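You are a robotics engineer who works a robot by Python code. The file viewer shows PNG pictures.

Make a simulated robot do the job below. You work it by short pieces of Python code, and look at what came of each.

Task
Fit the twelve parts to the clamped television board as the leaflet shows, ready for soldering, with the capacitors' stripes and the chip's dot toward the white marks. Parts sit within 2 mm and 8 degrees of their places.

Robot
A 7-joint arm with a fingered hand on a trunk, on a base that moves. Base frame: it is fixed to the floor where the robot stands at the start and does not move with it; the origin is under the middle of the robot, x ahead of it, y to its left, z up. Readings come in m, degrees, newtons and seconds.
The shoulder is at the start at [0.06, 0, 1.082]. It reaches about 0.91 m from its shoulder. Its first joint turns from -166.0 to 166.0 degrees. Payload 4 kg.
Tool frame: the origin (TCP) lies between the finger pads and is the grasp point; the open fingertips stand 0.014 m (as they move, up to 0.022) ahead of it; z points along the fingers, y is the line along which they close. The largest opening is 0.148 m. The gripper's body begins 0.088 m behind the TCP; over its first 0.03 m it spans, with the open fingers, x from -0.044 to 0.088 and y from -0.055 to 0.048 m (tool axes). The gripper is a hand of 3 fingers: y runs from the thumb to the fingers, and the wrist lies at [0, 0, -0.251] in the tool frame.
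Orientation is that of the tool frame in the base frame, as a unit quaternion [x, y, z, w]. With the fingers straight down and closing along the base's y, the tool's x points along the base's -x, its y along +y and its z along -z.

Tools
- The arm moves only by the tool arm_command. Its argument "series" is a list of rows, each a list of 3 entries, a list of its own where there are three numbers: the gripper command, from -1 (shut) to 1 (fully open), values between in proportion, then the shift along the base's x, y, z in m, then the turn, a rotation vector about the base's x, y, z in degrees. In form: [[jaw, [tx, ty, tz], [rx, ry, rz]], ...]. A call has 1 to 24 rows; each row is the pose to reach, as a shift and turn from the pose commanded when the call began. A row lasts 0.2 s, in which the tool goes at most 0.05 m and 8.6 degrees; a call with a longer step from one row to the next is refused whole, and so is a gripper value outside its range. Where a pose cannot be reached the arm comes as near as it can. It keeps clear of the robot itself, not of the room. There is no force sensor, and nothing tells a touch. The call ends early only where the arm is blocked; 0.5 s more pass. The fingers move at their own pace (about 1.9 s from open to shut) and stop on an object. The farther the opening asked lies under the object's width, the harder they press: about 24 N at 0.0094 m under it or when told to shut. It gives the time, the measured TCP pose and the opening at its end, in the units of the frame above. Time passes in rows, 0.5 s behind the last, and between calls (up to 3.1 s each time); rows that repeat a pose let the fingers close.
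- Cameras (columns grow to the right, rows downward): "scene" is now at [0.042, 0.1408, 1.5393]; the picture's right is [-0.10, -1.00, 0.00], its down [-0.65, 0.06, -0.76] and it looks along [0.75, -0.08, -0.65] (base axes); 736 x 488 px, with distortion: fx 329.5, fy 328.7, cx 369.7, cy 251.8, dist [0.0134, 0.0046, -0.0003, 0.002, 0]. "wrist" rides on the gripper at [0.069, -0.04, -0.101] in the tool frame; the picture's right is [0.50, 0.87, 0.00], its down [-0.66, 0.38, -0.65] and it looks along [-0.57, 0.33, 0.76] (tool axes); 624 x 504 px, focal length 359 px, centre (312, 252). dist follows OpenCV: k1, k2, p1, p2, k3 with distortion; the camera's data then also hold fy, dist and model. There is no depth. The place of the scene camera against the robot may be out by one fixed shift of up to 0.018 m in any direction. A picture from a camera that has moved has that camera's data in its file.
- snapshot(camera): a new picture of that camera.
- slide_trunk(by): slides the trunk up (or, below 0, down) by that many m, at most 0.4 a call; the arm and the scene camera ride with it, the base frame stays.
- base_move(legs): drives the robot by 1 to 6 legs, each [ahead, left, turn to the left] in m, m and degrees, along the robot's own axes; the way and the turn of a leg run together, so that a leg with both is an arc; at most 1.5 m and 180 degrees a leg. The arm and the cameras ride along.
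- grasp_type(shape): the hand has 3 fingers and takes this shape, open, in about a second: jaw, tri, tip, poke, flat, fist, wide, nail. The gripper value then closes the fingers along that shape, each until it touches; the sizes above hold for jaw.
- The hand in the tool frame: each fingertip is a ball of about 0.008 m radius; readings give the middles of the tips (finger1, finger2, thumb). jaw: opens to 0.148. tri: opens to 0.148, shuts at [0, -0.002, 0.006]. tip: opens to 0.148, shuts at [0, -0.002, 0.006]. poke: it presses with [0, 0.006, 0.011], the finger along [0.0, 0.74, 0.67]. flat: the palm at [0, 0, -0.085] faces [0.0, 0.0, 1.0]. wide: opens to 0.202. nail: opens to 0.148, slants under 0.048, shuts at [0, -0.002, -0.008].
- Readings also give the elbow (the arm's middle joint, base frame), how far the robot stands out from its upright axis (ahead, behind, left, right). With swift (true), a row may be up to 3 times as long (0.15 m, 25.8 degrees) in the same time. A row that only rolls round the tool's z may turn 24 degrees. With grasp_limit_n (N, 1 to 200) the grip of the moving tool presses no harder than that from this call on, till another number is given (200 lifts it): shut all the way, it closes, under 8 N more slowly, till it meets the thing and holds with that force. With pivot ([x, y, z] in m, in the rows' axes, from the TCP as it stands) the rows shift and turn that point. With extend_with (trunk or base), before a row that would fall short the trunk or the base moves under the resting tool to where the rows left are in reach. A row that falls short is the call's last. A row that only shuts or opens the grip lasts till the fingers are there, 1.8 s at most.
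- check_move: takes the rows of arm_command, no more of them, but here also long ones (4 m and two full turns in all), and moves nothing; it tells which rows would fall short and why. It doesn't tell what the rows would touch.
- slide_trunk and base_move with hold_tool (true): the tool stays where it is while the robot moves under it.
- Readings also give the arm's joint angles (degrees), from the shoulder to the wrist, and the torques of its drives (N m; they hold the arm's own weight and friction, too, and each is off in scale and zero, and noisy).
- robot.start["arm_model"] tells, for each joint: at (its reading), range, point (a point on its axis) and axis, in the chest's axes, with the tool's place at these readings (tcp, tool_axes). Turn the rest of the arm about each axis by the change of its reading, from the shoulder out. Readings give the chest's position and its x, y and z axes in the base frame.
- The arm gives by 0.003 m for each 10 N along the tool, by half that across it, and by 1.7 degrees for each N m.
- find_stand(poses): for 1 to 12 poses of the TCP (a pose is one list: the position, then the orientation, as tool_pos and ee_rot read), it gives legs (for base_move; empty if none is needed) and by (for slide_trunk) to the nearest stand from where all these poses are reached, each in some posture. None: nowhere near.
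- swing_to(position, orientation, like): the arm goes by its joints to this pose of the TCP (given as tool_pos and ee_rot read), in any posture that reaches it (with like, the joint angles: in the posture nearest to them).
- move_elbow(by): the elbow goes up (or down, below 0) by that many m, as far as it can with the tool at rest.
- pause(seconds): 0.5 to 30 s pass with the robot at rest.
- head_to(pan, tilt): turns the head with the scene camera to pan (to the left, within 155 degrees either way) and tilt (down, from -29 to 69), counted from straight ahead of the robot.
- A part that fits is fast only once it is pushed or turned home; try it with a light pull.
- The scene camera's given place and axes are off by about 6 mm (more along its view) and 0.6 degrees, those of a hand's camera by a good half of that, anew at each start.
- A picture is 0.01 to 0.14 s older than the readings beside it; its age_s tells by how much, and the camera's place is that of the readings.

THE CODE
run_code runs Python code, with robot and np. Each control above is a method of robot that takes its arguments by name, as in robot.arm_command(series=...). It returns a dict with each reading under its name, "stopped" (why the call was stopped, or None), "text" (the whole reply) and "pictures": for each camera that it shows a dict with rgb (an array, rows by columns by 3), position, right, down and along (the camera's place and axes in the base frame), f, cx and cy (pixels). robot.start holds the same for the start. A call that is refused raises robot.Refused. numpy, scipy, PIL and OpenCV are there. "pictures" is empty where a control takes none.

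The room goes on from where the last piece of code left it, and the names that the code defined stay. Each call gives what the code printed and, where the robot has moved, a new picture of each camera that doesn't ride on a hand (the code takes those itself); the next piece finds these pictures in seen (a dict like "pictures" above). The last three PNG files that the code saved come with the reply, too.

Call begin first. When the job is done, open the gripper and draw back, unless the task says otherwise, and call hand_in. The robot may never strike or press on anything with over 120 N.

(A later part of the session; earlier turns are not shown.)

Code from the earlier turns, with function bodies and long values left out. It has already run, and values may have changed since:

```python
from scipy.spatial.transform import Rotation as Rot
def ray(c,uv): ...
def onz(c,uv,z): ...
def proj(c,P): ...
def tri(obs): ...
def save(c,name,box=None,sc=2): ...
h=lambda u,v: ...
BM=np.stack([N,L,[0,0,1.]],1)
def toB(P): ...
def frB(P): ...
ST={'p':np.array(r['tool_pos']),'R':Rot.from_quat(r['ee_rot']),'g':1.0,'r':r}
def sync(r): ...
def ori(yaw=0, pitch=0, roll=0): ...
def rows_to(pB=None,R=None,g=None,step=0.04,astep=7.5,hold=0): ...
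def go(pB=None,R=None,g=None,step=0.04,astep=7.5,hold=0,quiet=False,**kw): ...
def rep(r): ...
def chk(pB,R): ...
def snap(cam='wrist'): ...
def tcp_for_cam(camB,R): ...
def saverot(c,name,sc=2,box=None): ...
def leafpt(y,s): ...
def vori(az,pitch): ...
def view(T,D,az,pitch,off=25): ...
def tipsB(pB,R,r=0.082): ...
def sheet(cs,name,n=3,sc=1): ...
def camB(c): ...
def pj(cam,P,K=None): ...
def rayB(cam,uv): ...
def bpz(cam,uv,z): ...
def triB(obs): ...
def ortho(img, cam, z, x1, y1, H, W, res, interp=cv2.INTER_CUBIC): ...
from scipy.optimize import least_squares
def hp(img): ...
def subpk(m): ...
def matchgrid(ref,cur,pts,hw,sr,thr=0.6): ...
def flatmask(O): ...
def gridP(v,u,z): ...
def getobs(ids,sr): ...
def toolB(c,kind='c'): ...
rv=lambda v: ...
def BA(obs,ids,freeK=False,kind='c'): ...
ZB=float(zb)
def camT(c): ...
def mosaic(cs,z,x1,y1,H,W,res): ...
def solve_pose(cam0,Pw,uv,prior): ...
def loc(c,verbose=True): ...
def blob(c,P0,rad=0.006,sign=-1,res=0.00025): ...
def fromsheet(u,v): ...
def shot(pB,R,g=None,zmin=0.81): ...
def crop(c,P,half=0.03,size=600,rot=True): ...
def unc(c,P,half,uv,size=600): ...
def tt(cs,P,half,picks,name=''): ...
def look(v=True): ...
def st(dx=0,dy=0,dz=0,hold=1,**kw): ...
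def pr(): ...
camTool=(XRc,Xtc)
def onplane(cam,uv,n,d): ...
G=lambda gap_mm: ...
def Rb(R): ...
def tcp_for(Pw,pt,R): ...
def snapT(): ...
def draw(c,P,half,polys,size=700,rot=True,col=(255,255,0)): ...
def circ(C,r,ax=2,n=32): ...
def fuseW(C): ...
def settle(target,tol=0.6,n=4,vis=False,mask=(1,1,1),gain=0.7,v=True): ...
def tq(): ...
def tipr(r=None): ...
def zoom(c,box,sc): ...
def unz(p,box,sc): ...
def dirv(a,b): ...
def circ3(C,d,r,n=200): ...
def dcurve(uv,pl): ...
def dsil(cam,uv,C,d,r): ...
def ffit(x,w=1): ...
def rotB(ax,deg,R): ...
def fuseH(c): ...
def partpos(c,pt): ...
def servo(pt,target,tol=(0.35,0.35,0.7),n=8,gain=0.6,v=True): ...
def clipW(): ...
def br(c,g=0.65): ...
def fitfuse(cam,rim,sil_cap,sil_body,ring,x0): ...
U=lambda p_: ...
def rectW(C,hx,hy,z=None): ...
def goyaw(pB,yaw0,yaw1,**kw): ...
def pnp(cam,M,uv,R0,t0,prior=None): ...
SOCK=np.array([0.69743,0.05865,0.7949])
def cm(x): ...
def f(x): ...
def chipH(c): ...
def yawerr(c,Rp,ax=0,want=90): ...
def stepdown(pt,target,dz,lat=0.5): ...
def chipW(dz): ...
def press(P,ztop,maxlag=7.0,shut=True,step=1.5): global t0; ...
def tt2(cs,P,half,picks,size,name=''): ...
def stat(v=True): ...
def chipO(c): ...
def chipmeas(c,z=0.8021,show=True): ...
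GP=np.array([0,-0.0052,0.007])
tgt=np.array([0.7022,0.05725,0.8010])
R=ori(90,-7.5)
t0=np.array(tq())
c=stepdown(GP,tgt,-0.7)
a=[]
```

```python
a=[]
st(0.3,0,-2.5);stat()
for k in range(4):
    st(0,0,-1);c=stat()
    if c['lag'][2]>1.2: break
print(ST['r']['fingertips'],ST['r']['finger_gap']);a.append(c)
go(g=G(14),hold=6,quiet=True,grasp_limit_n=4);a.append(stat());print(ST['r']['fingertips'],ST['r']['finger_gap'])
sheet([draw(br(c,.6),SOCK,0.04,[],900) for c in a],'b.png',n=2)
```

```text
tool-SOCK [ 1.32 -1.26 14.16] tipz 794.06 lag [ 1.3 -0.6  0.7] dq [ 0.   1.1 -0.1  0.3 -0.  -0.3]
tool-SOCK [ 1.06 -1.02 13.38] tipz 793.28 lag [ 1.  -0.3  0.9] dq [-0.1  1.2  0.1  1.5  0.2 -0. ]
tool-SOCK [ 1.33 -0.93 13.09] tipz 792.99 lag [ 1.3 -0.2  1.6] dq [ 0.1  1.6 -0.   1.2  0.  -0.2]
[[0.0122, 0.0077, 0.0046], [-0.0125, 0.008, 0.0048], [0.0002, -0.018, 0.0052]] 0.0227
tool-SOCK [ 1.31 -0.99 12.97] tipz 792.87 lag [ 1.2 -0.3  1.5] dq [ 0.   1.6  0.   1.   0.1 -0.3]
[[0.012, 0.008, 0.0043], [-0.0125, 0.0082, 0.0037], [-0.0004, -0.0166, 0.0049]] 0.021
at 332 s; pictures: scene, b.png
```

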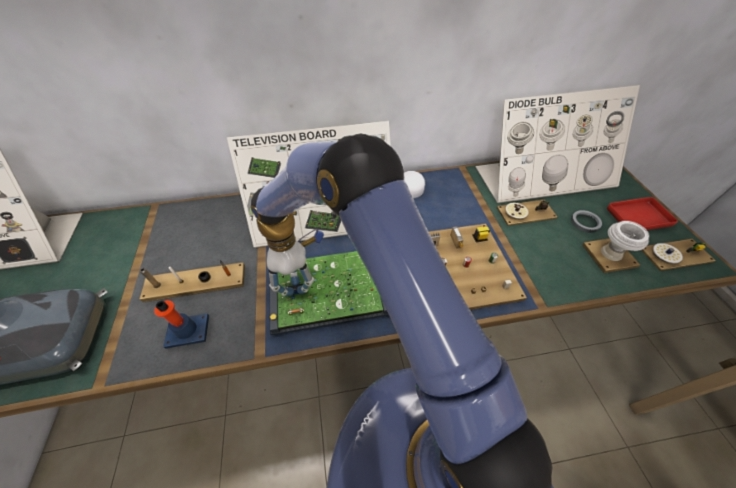

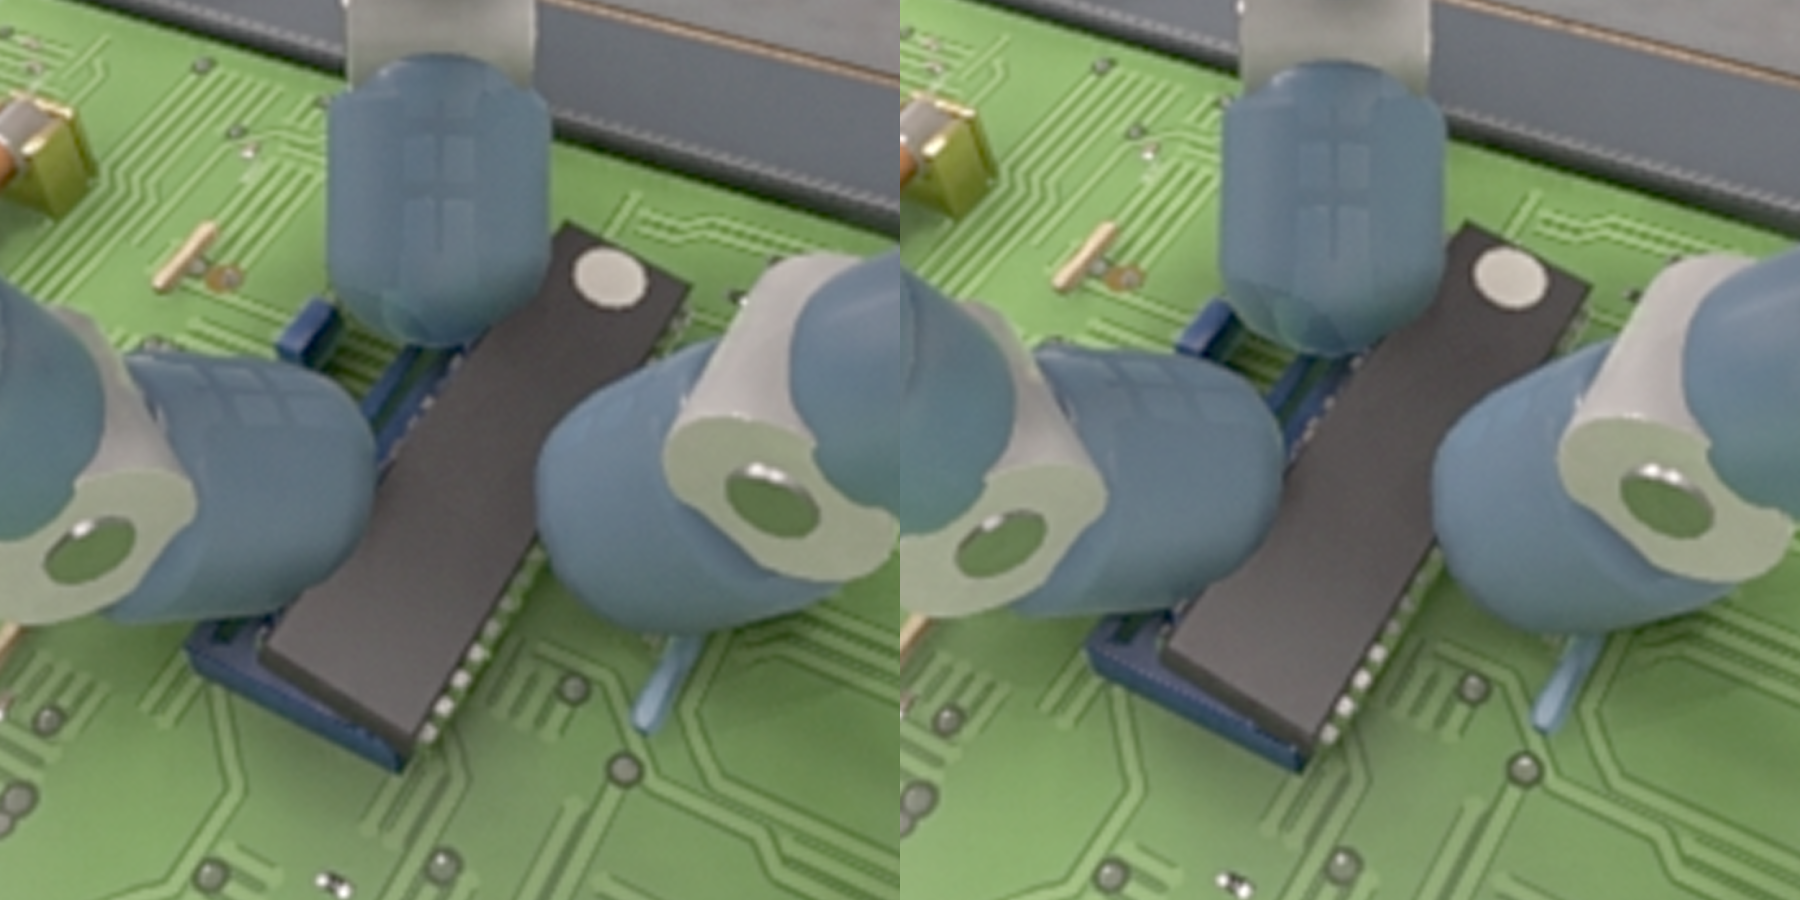

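```python
a=[]
for dz in (2.5,2,2):
    st(0,0,dz);a.append(stat());print(ST['r']['fingertips'],ST['r']['finger_gap'])
bx=(200,120,400,310)
save(np.hstack([zoom(br(c,.6),bx,3.2) for c in a]),'b.png',sc=1)
```

```text
tool-SOCK [ 0.35 -1.14 14.14] tipz 794.04 lag [ 0.3 -0.4  0.2] dq [-0.1  0.9  0.3  1.   0.2  0.4]
[[0.0116, 0.0066, 0.0038], [-0.0123, 0.0071, 0.0047], [0.0003, -0.0183, 0.0053]] 0.0205
tool-SOCK [ 0.02 -1.92 16.06] tipz 795.96 lag [-0.  -1.2  0.1] dq [ 0.3 -0.1  0.   0.2  0.   0.2]
[[0.0102, 0.0065, 0.0036], [-0.0109, 0.0062, 0.004], [0.0009, -0.0158, 0.005]] 0.0199
tool-SOCK [ 0.03 -1.88 17.19] tipz 797.09 lag [-0.  -1.2 -0.8] dq [ 0.2 -0.2  0.   0.3  0.  -0. ]
[[0.0091, 0.0063, 0.0024], [-0.0099, 0.006, 0.0039], [-0.0001, -0.0147, 0.0047]] 0.0163
at 334 s; pictures: scene, b.png
```

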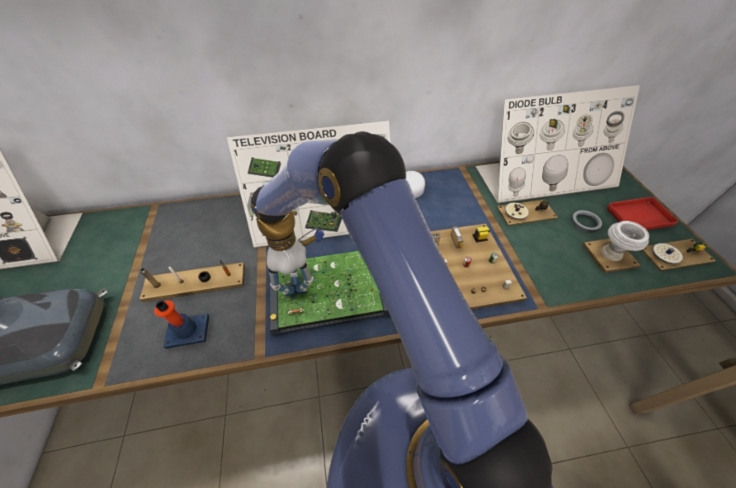

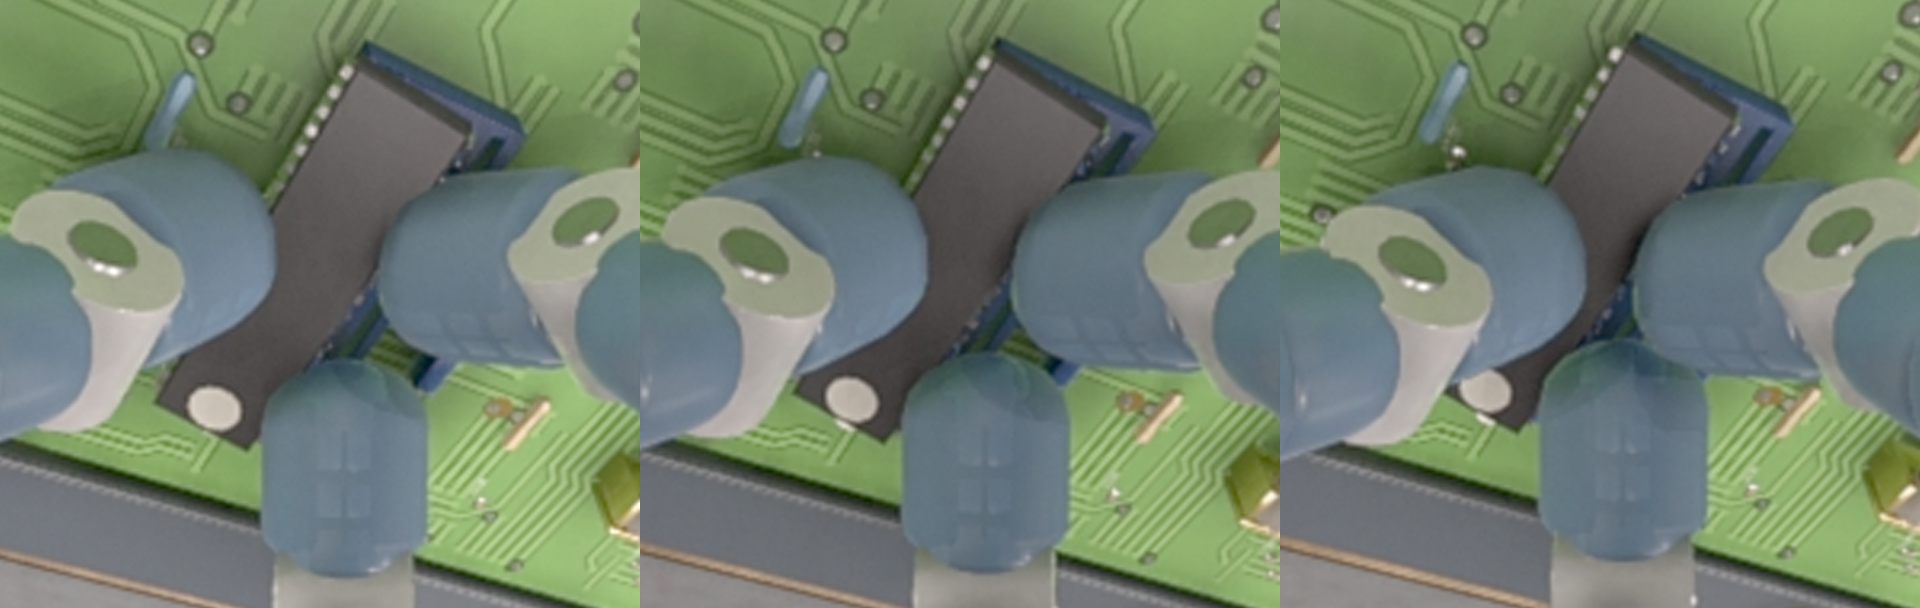

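```python
go(g=G(34),hold=4,quiet=True)
st(0,0,6);go(toB(ST['p'])+[0,0,0.05],step=0.015,quiet=True)
go([0.70,0.0,0.88],ori(60))
r=robot.grasp_type(shape='nail');ST['g']=1.0;print(r['text'])
go([0.761,-0.111,0.86],ori(30),g=G(26),hold=8);print(tipr())
go([0.761,-0.111,0.812],step=0.015,hold=2);c=look();cN=c
t0=np.array(tq());lag0=(c['tool'][1]-toB(ST['p']))*1000
for k in range(22):
    st(0,0,-1.5 if k<8 else -1);c=look(False);lag=(c['tool'][1]-toB(ST['p']))*1000-lag0
    print(round((c['tool'][1][2]-ZB)*1000,2),lag.round(1),round(tq()[1]-t0[1],1),tipr())
    if lag[2]>1.6: break
save(zoom(br(c,.7),(180,130,440,330),6),'b.png',sc=1)
st(0,0,10)
```

```text
t 339.0 pB [ 0.6999 -0.0013  0.881 ] err mm [-0.1 -1.3  1. ] deg [-0.   -0.    0.13] gap 0.0338 q [-17.8, 35.4, 6.3, 99.9, -5.1, 45.0, -123.3]
t: 339.9
tool_pos: [0.6207, 0.3231, 0.881]
ee_rot: [-0.693, 0.721, 0.0, 0.0]
finger_gap: 0.1383
shape: nail
fingertips: [[0.0694, 0.041, 0.0056], [-0.0699, 0.04, 0.0057], [0.0005, -0.0811, 0.0059]]
joint angles: [-17.8, 35.5, 6.3, 99.8, -5.1, 45.0, -123.3]
joint torques: [0.55, -11.77, 1.19, -5.32, -0.06, 0.03, 0.02]
elbow: [0.4695, 0.1195, 1.3319]
trunk travel left (down, up): [-0.517, 0.073]
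robot x, y, heading: [0.2628, -0.0696, 27.7]
stands out: [0.584, 0.353, 0.325, 0.32]
chest position: [0.2627, -0.0725, 1.0816]
chest axes: [[0.8849, 0.4659, -0.0001], [-0.4659, 0.8849, -0.0001], [0.0, 0.0001, 1.0]]
head pan, tilt: [-10.1, 52.1]
t 342.8 pB [ 0.7583 -0.1104  0.8606] err mm [-2.7  0.6  0.6] deg [0.   0.   0.14] gap 0.0255 q [-8.5, 41.2, -0.4, 93.1, 0.5, 45.7, -112.1]
(array([20.5, 20.1, 20.8]), array([-7.9, -8. , -7.8]), 0.0255)
t 344.1 pB [ 0.7616 -0.1098  0.8116] err mm [ 0.6  1.2 -0.4] deg [0.   0.   0.14] gap 0.0257 q [-9.5, 47.0, -1.5, 92.5, 1.9, 40.5, -113.1]
loc n 576 med 0.1 tool [ 760.76 -109.62  811.94] vs read [-0.82  0.22  0.34] vs cmd [-0.24  1.38 -0.06] [0.08 0.04 0.17]
20.37 [ 0.1 -0.2  0.3] 0.3 (array([21.3, 20.1, 20.8]), array([-7.6, -8. , -7.8]), 0.0257)
19.37 [ 0.2 -0.7  0.8] 0.1 (array([21.3, 20.1, 20.8]), array([-7.6, -8. , -7.8]), 0.0257)
18.17 [ 0.4 -0.5  1.1] 0.3 (array([21.3, 20.1, 20.8]), array([-7.6, -8. , -7.8]), 0.0257)
16.97 [ 0.5 -0.4  1.4] 0.5 (array([21.3, 20.1, 20.8]), array([-7.6, -8. , -7.8]), 0.0257)
14.62 [ 0.8 -0.2  0.5] 0.3 (array([21.3, 20.1, 20.8]), array([-7.6, -8. , -7.8]), 0.0257)
12.51 [ 0.8 -1.3 -0.1] 0.2 (array([21.3, 20.1, 20.8]), array([-7.6, -8. , -7.8]), 0.0257)
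10.27 [ 1.8 -1.4 -0.8] -0.2 (array([21.3, 20.1, 20.8]), array([-7.6, -8. , -7.8]), 0.0257)
8.27 [ 1.6 -2.2 -1.3] 0.2 (array([21.3, 20.1, 20.8]), array([-7.6, -8. , -7.8]), 0.0257)
7.91 [ 0.6 -1.9 -0.7] -0.2 (array([21.3, 20.1, 20.8]), array([-7.6, -8. , -7.8]), 0.0257)
6.63 [ 0.8 -1.8 -1. ] 0.2 (array([21.3, 20.1, 20.8]), array([-7.6, -8. , -7.8]), 0.0257)
6.67 [ 0.8 -1.8  0.1] 0.1 (array([21.3, 20.1, 20.8]), array([-7.6, -8. , -7.8]), 0.0257)
5.04 [ 0.1 -0.5 -0.5] -0.2 (array([21.3, 20.1, 20.8]), array([-7.6, -8. , -7.8]), 0.0257)
4.85 [ 1.2 -1.7  0.3] 0.2 (array([21.3, 20.1, 20.8]), array([-7.6, -8. , -7.8]), 0.0257)
3.62 [ 1.2 -1.5  0. ] 0.1 (array([21.3, 20.1, 20.8]), array([-7.6, -8. , -7.8]), 0.0257)
2.35 [ 0.2 -1.2 -0.2] 0.0 (array([21.3, 20.1, 20.8]), array([-7.6, -8. , -7.8]), 0.0257)
1.45 [ 0.9 -1.9 -0.1] -0.2 (array([21.3, 20.1, 20.8]), array([-7.6, -8. , -7.8]), 0.0257)
1.43 [ 0.9 -1.8  0.8] 0.2 (array([21.3, 20.1, 20.8]), array([-7.6, -8. , -7.8]), 0.0257)
0.06 [ 0.9 -1.8  0.5] 0.1 (array([21.3, 20.1, 20.8]), array([-7.6, -8. , -7.8]), 0.0257)
-0.42 [ 1.1 -1.7  1. ] 0.8 (array([21.3, 20.1, 20.8]), array([-7.6, -8. , -7.8]), 0.026)
-0.54 [ 1.1 -1.7  1.9] 1.5 (array([21.3, 20.1, 20.8]), array([-7.6, -8. , -7.8]), 0.0265)
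at 356 s; pictures: scene, b.png
```

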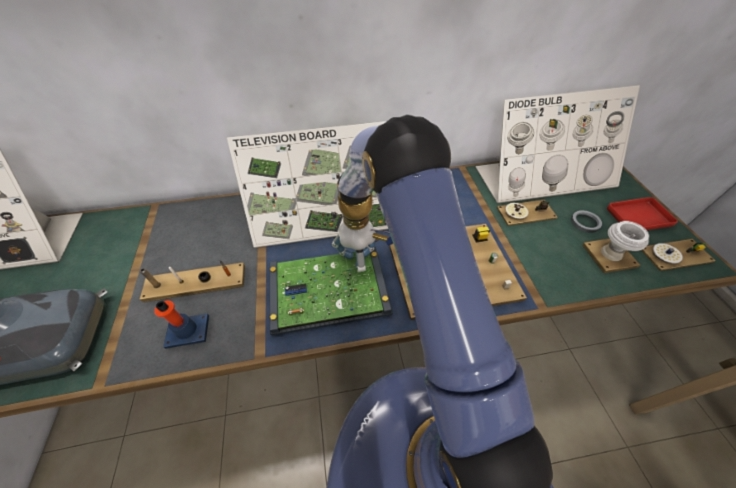

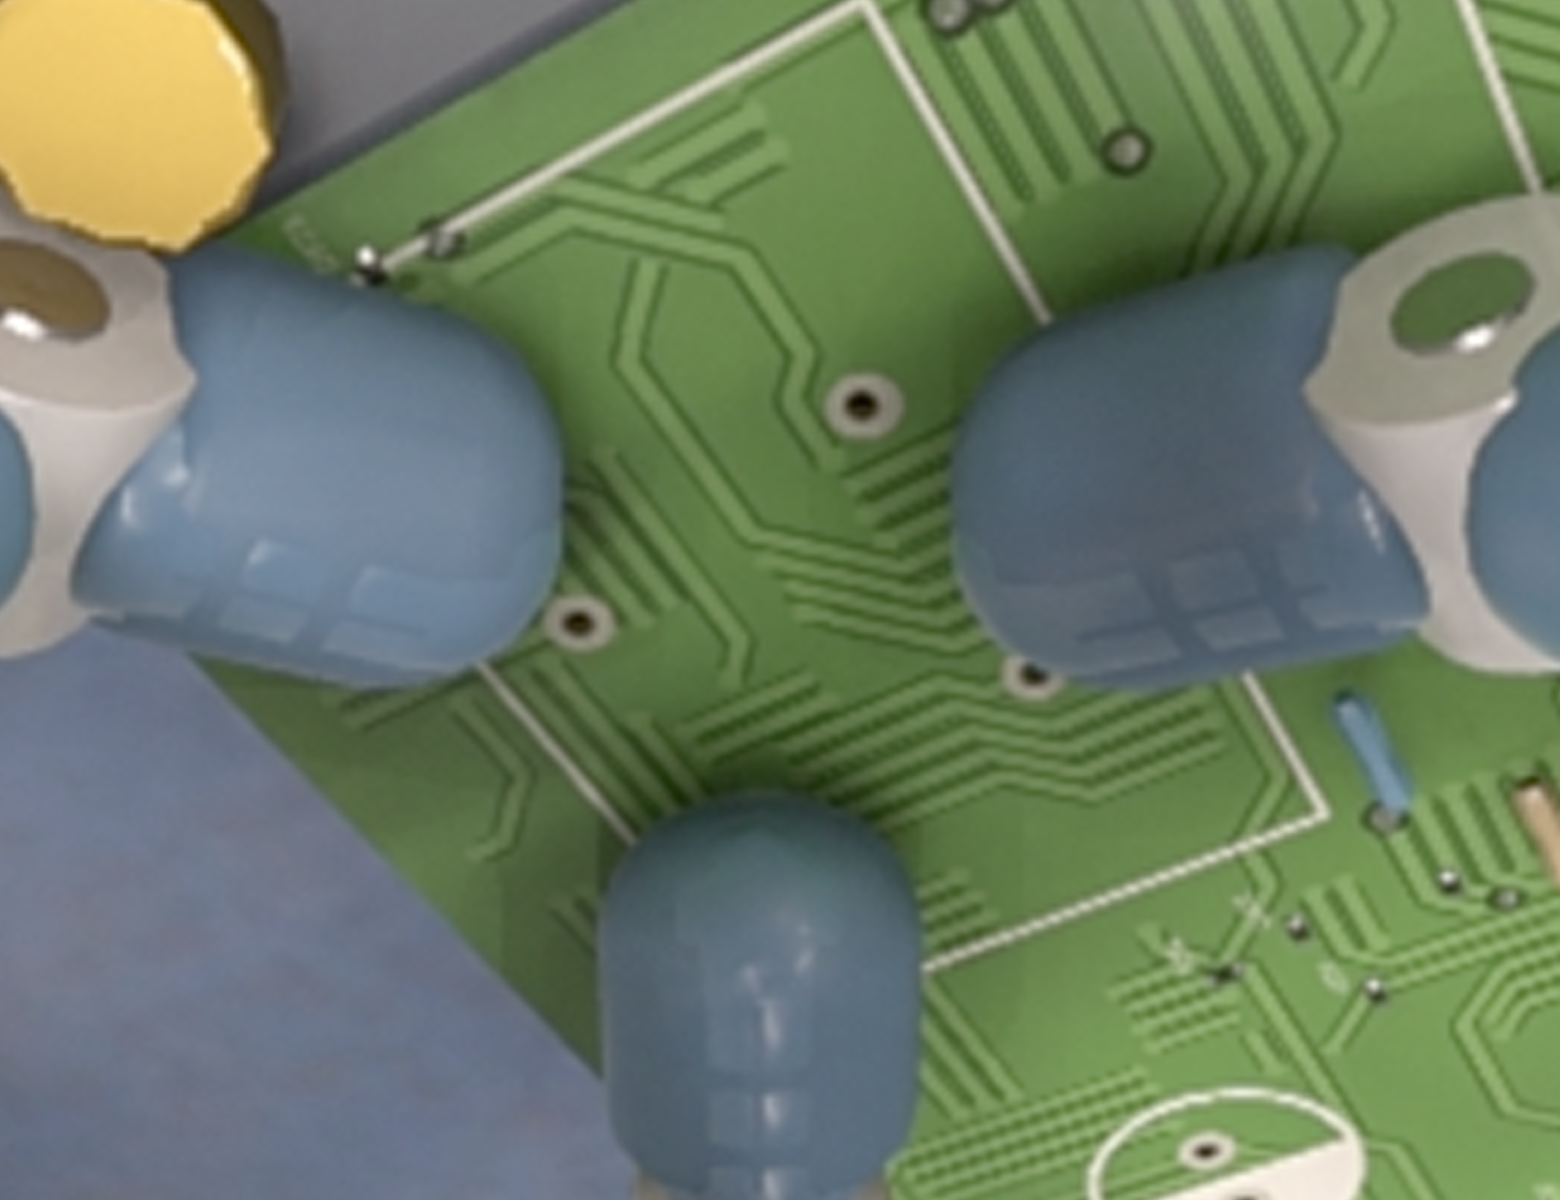

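```python
go(toB(ST['p'])+[0,0,0.05],step=0.02,quiet=True)
R=ori(90,-7.5)
GN=np.array([0,-0.0052,-0.0079]);tgt=np.array([0.7028,0.05725,0.8003])
go(tcp_for(tgt+[0,0,0.045],GN,R),R,g=G(37),hold=2)
go(tcp_for(tgt+[-0.001,0,0.012],GN,R),step=0.015,hold=1)
c=servo(GN,tgt+[0,0,0.008],tol=(.5,.5,1),n=4);t0=np.array(tq());lag0=(c['tool'][1]-toB(ST['p']))*1000
st(0,0,-4);c=servo(GN,tgt+[0,0,0.003],tol=(.5,.5,.6),n=4)
for k in range(7):
    c=stepdown(GN,tgt,-0.9)
    if partpos(c,GN)[2]-tgt[2]<-0.001 or tq()[1]-t0[1]>0.9: break
save(draw(br(c,.6),SOCK,0.04,[],1000),'b.png',sc=1)
```

```text
t 359.6 pB [0.6951 0.0572 0.839 ] err mm [-1.5 -0.1  0.9] deg [-0.23 -0.    0.23] gap 0.0361 q [-16.9, 48.0, 15.4, 86.7, -10.1, 53.5, -145.5]
t 360.6 pB [0.6955 0.0574 0.8054] err mm [-0.2  0.2  0.3] deg [-0.24 -0.01  0.13] gap 0.0361 q [-17.2, 51.5, 15.0, 86.8, -11.0, 50.0, -145.0]
servo 2 err [ 0.01 -0.23  0.94] ok True tq [0.53, -13.91, 2.25, -4.66, -0.02, 0.08, 0.03] gap 0.0361
servo 1 err [-0.01 -0.09  0.55] ok True tq [0.54, -13.5, 2.2, -4.93, -0.03, 0.08, 0.03] gap 0.0361
part [0.17 0.04 3.24] lag [-0.4 -1.1  0.7] dq [ 0.   0.4  0.  -0.3  0.   0.1] (array([26.7, 26.4, 25.7]), array([-8.1, -8.5, -7.7]), 0.0361)
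part [0.37 1.14 1.9 ] lag [-0.1  0.   0.2] dq [ 0.1  0.2 -0.1 -0.3  0.   0. ] (array([26.7, 26.4, 25.7]), array([-8.1, -8.5, -7.7]), 0.0361)
part [-0.58  0.39  1.69] lag [-0.9 -0.2  0.9] dq [ 0.1  0.2  0.1 -0.2  0.   0.1] (array([26.7, 26.4, 25.7]), array([-8.1, -8.5, -7.7]), 0.0361)
part [0.46 0.31 0.54] lag [-0.1 -0.1  0.7] dq [ 0.1  0.4 -0.1  0.  -0.  -0. ] (array([26.7, 26.4, 25.7]), array([-8.1, -8.5, -7.7]), 0.0362)
part [ 0.43 -0.15  0.18] lag [ 0.1 -0.4  1.2] dq [ 0.5  1.2 -0.5  0.6 -0.1  0.2] (array([26.7, 26.4, 25.7]), array([-8.1, -8.5, -7.7]), 0.0361)
at 365 s; pictures: scene, b.png
```

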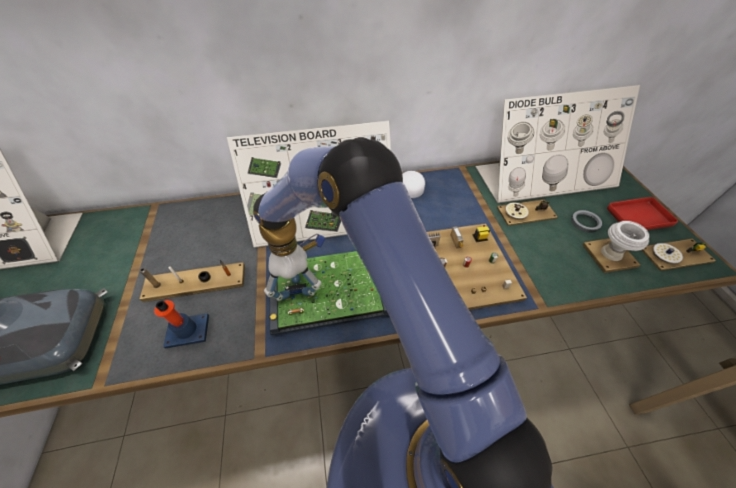

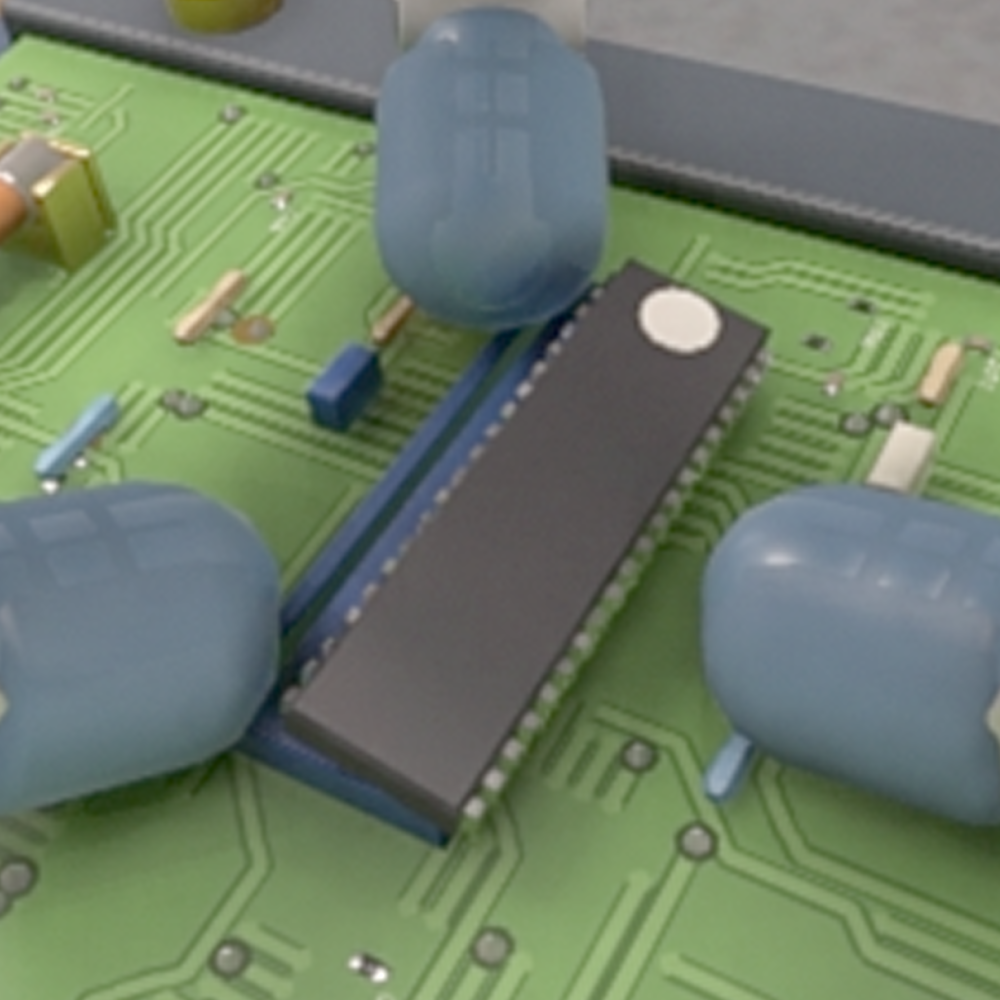

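```python
a=[c]
go(g=-1,hold=8,quiet=True,grasp_limit_n=5);a.append(stat());print(ST['r']['fingertips'],ST['r']['finger_gap'])
st(0,0,5);a.append(stat());print(ST['r']['fingertips'],ST['r']['finger_gap'])
bx=(200,130,400,330)
save(np.hstack([zoom(br(c,.6),bx,3.2) for c in a]),'b.png',sc=1)
```

```text
tool-SOCK [-2.17 -0.28 -0.43] tipz 779.47 lag [-1.2  2.1  1.9] dq [ 2.   1.7 -3.2 -0.5 -1.3 -0.8]
[[0.0216, 0.011, -0.0078], [-0.0131, 0.0113, -0.0071], [0.0005, -0.021, -0.0083]] 0.0256
tool-SOCK [-0.2  -1.32  2.32] tipz 782.22 lag [ 0.8  1.  -0.4] dq [-0.1  0.6 -0.  -0.6  0.   0.1]
[[0.0154, 0.0093, -0.0111], [-0.011, 0.0094, -0.0092], [-0.0003, -0.0189, -0.0085]] 0.0204
at 369 s; pictures: scene, b.png
```

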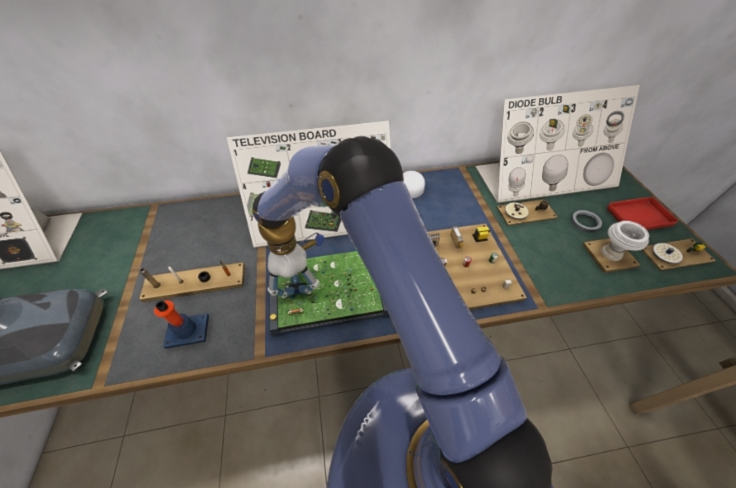

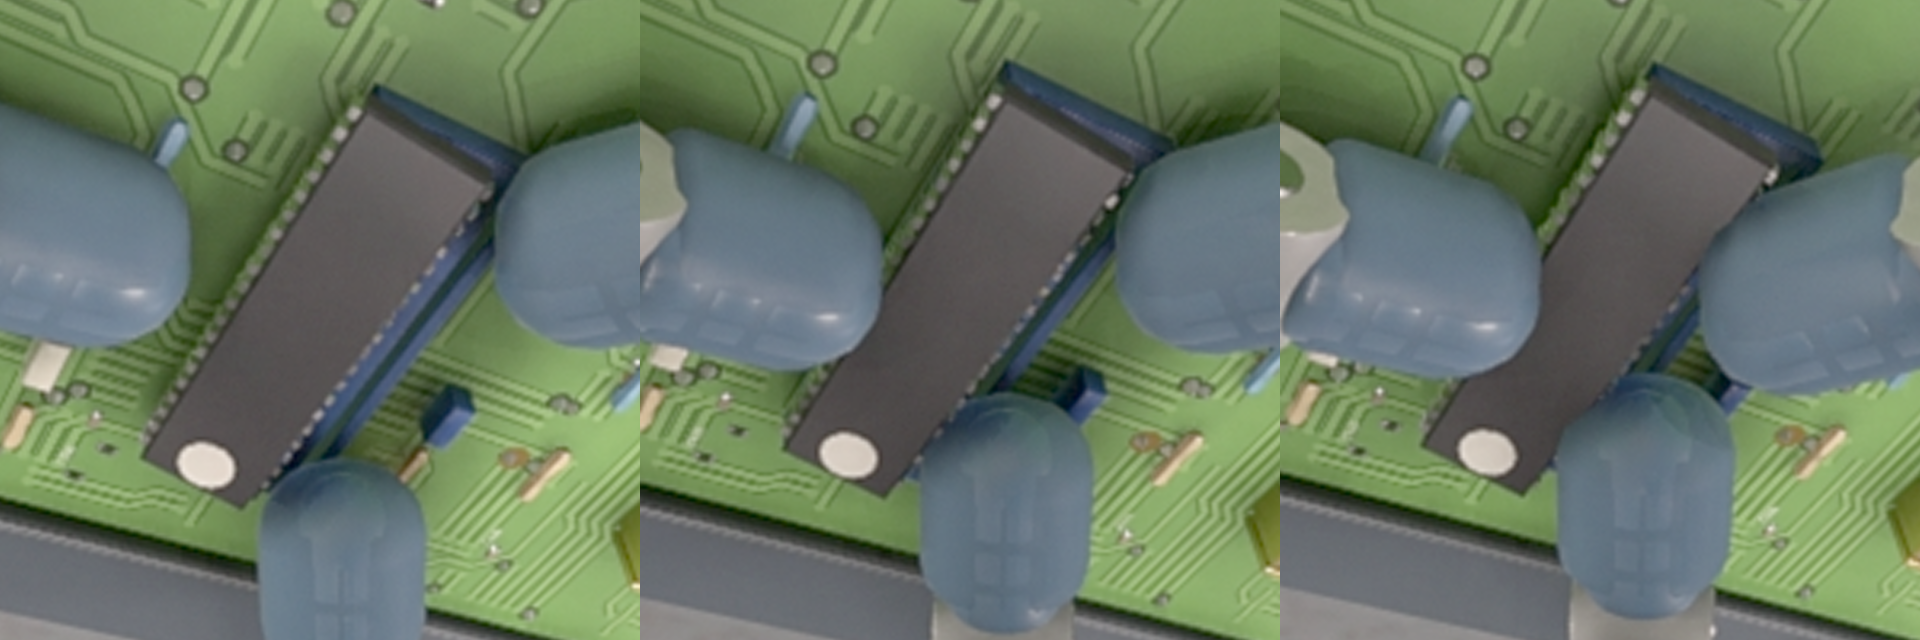

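```python
a=[]
for dz in (3,5):
    st(0,0,dz);a.append(stat());print(ST['r']['fingertips'],ST['r']['finger_gap'])
save(np.hstack([zoom(br(c,.6),bx,4.5) for c in a]),'b.png',sc=1)
```

```text
tool-SOCK [-0.18 -0.94  5.01] tipz 784.91 lag [ 0.8  1.4 -0.7] dq [ 0.1  0.2  0.1 -0.2  0.   0.2]
[[0.0144, 0.0091, -0.0097], [-0.011, 0.0094, -0.0092], [-0.0001, -0.018, -0.0084]] 0.0192
tool-SOCK [-0.06 -0.67  9.84] tipz 789.74 lag [ 0.9  1.7 -0.8] dq [ 0.1  0.3  0.1 -0.6  0.   0.2]
[[0.0144, 0.0091, -0.0097], [-0.011, 0.0094, -0.0092], [-0.0001, -0.018, -0.0084]] 0.0191
at 370 s; pictures: scene, b.png
```

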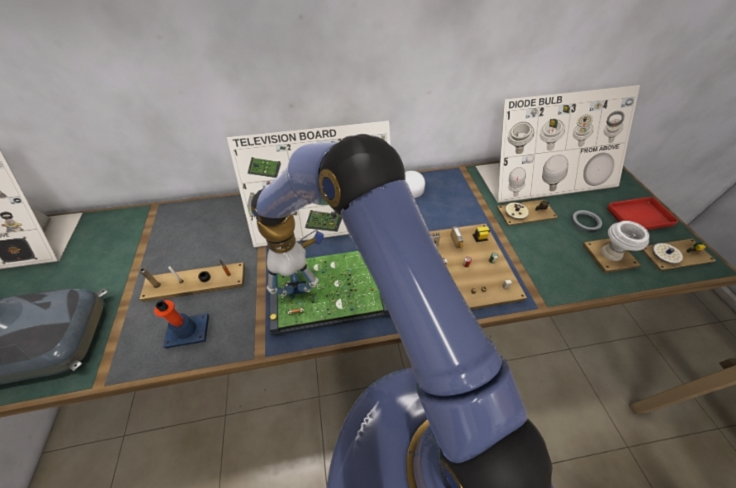

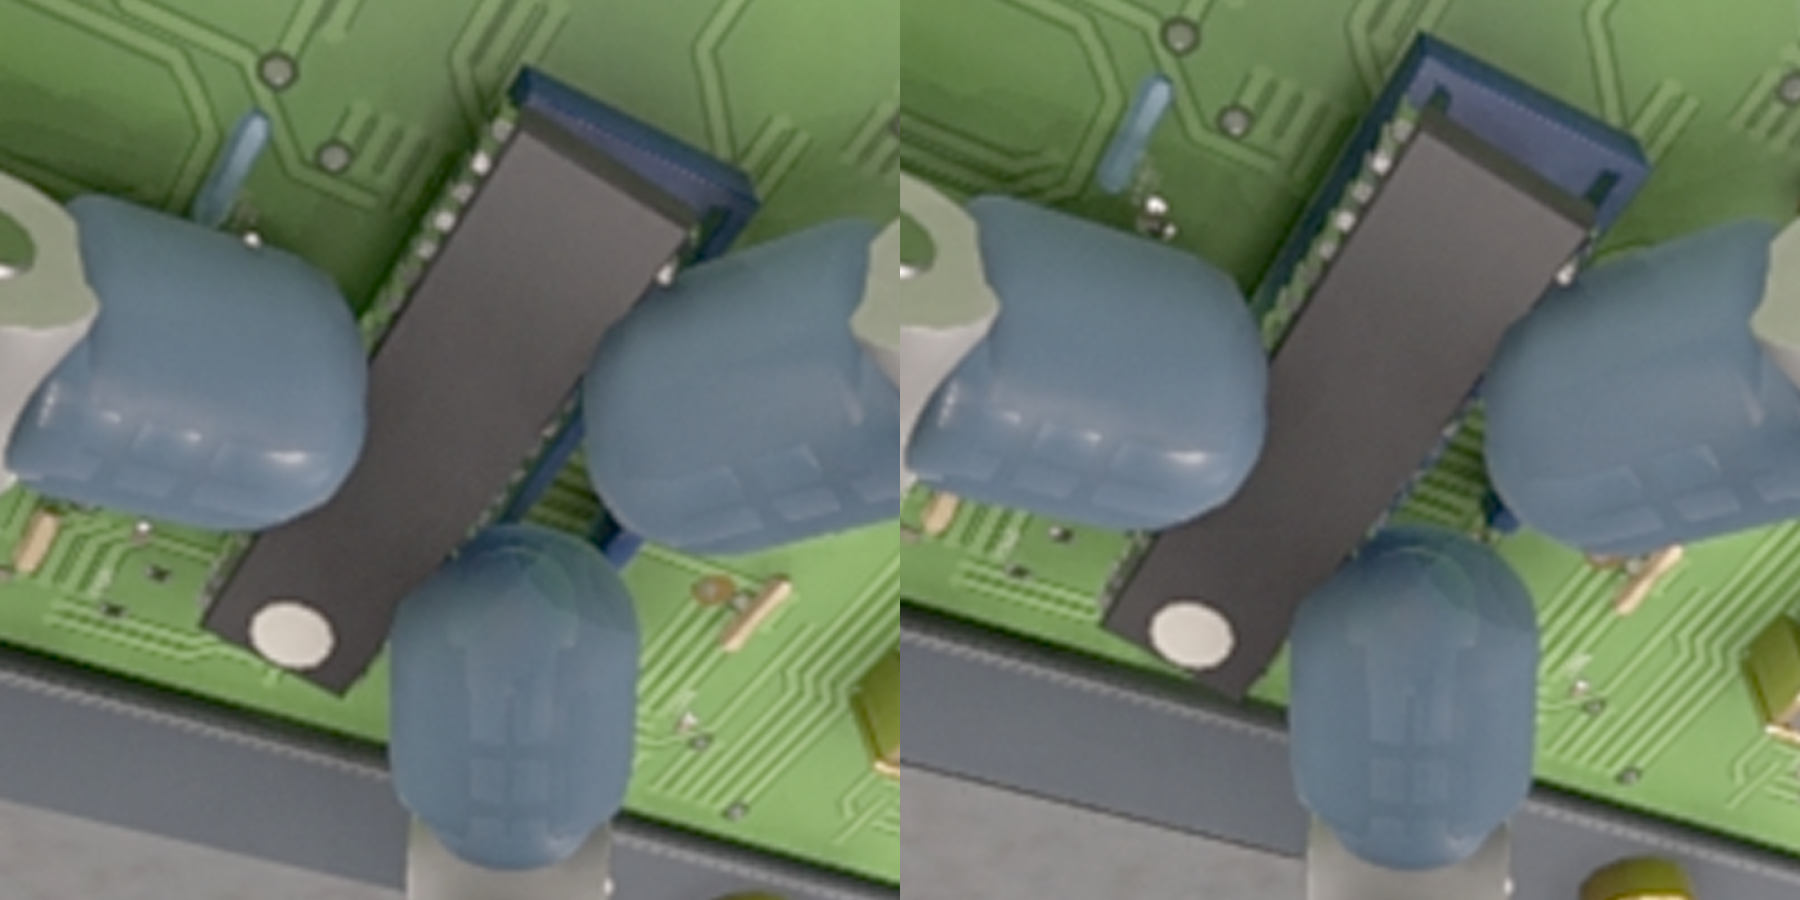

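```python
c=a[-1];bx=(230,140,370,295)
save(zoom(br(c,.6),bx,10),'b.png',sc=1)
```

```text
at 370 s; pictures: b.png
```

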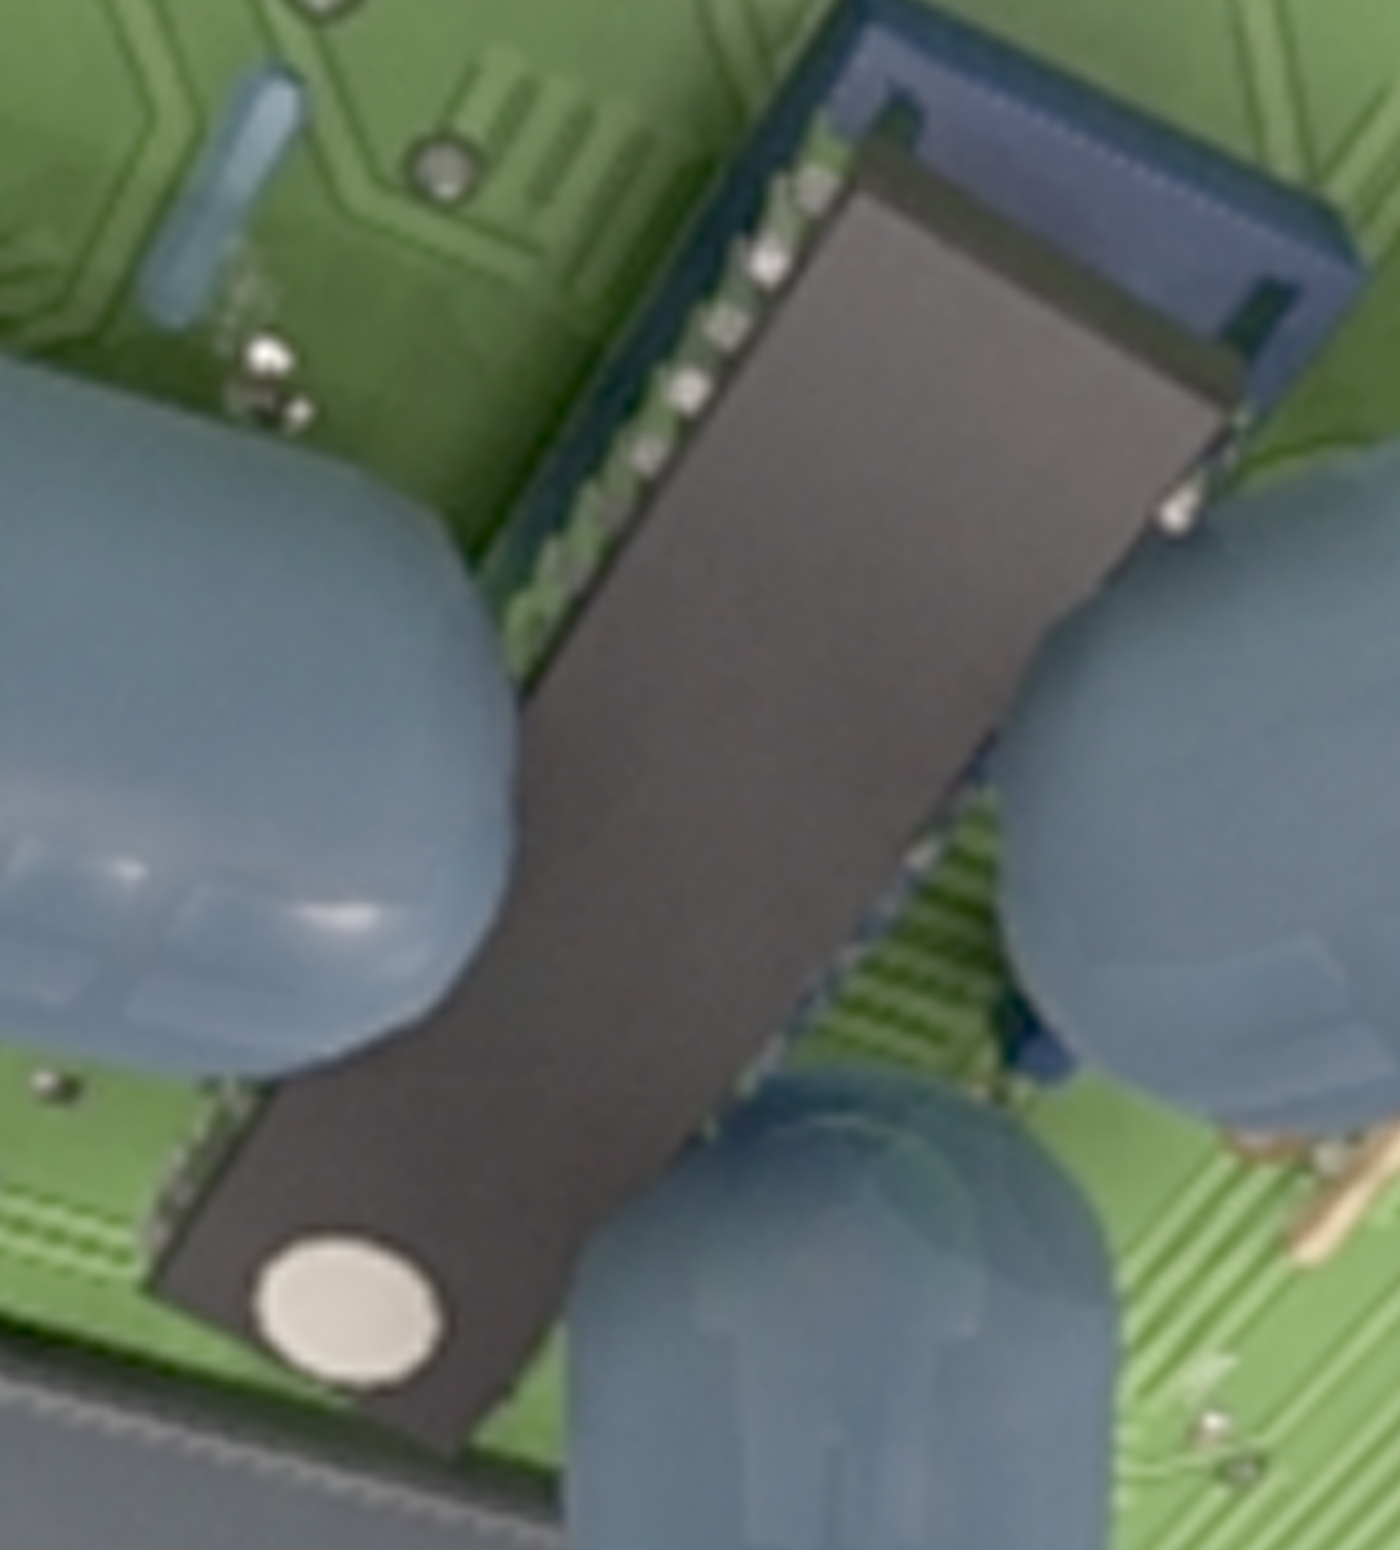

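```python
uvc=unz([(148,1298),(455,1455),(858,188),(868,135),(1230,415),(1243,368),(348,1309),(822,105),(780,172),(740,237),(657,362),(548,538)],bx,10)
def cm(x): 
    hx,hy=25.75,x[8]
    return np.array([(-hx,-hy,0),(-hx,hy,0),(hx,-hy,0),(hx,-hy,x[6]),(hx,hy,0),(hx,hy,x[6]),(-21.5,0,-0.5)]+[(24.13-2.54*k,-7.62,x[7]) for k in (0,1,2,4,7)])
def f(x): return np.r_[(pj(camTool,(cm(x)@rv(x[:3]).T+x[3:6])/1000)-uvc).ravel(),(x[6]-3.5)*1,(x[7]-7.2)*1.5,(x[8]-6.75)*3]
s=least_squares(f,[0,0,0,-2,-2,-5,3.5,7.2,6.75]);x=s.x;print(np.degrees(x[:3]),x[3:],s.fun.round(1),np.sqrt(np.diag(np.linalg.inv(s.jac.T@s.jac)))*0.3)
CR_,Ct_=rv(x[:3]),x[3:6]/1000;zt=x[7]
PIN=CR_@np.array([0,0,zt/1000])+Ct_;print(PIN*1000, c['tool'][0]@CR_)
```

```text
[-6.9377  1.5237  0.0893] [ 2.6206 -6.8745 -8.4427  3.3018  7.3418  6.4676] [-0.4 -0.2  0.1 -0.5 -0.4 -0.3 -0.1  0.2  0.6  0.1 -0.4 -0.4 -0.1  0.5 -0.   0.  -0.   0.  -0.1  0.1  0.4  0.1  0.3  0.2 -0.2  0.2 -0.8] [0.0092 0.0083 0.0026 0.2871 0.161  0.5    0.1555 0.1364 0.0548]
[ 2.8147 -5.9876 -1.1572] [[ 0.005  -0.9689 -0.2476]
 [-0.9996  0.0023 -0.0291]
 [ 0.0288  0.2476 -0.9684]]
at 370 s; pictures: none, as the robot has not moved
```

```python
Rchip=Rb(ori(90))            # wanted chip axes in bench frame
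R=Rot.from_matrix(BM@Rchip@CR_.T)
st(0,0,8)
go(tcp_for(SOCK+[0,0,0.016],PIN,R),R,astep=3,hold=2)
c=look();print(np.degrees(Rot.from_matrix(c['tool'][0]@CR_@Rchip.T).as_rotvec()))
def chipH(c):
    R_,t_=c['tool'];T=lambda M:(np.array(M)/1000@CR_.T+Ct_)@R_.T+t_
    return [T([(-25.75,-6.5,0),(-25.75,6.5,0),(25.75,6.5,0),(25.75,-6.5,0),(-25.75,-6.5,0)])]+[T([(24.13-2.54*k,-7.62,zt)]) for k in (0,3,6,15,19)]
st(0,0,-5);st(0,0,-5)
c=servo(PIN,SOCK+[0,0,0.005],tol=(.4,.4,1))
st(0,0,-3)
c=servo(PIN,SOCK+[0,0,0.0015],tol=(.25,.35,.6),n=10);t0=np.array(tq());lag0=(c['tool'][1]-toB(ST['p']))*1000
print(np.degrees(Rot.from_matrix(c['tool'][0]@CR_@Rchip.T).as_rotvec()))
sheet([draw(br(c),SOCK,0.035,chipH(c),900),draw(br(c),SOCK,0.035,[],900)],'b.png',n=2)
```

```text
t 371.7 pB [0.6912 0.0616 0.8081] err mm [-0.4  0.1 -1. ] deg [-0.15 -0.    0.18] gap 0.0188 q [-23.8, 43.1, 9.1, 102.6, -17.9, 28.9, -134.7]
loc n 338 med 0.12 tool [691.88  61.63 809.19] vs read [0.7  0.05 1.09] vs cmd [0.27 0.14 0.09] [-0.13 -0.19  0.08]
[-0.1299 -0.1854  0.0827]
servo 0 err [0.07 0.18 0.53] ok True tq [0.59, -12.68, 1.44, -4.46, -0.1, -0.17, 0.02] gap 0.0186
servo 9 err [-0.25 -0.02 -0.1 ] ok True tq [0.97, -11.5, 0.76, -3.06, -0.18, 0.74, -0.01] gap 0.0182
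[-0.137  -0.1536  0.0413]
at 378 s; pictures: scene, b.png
```

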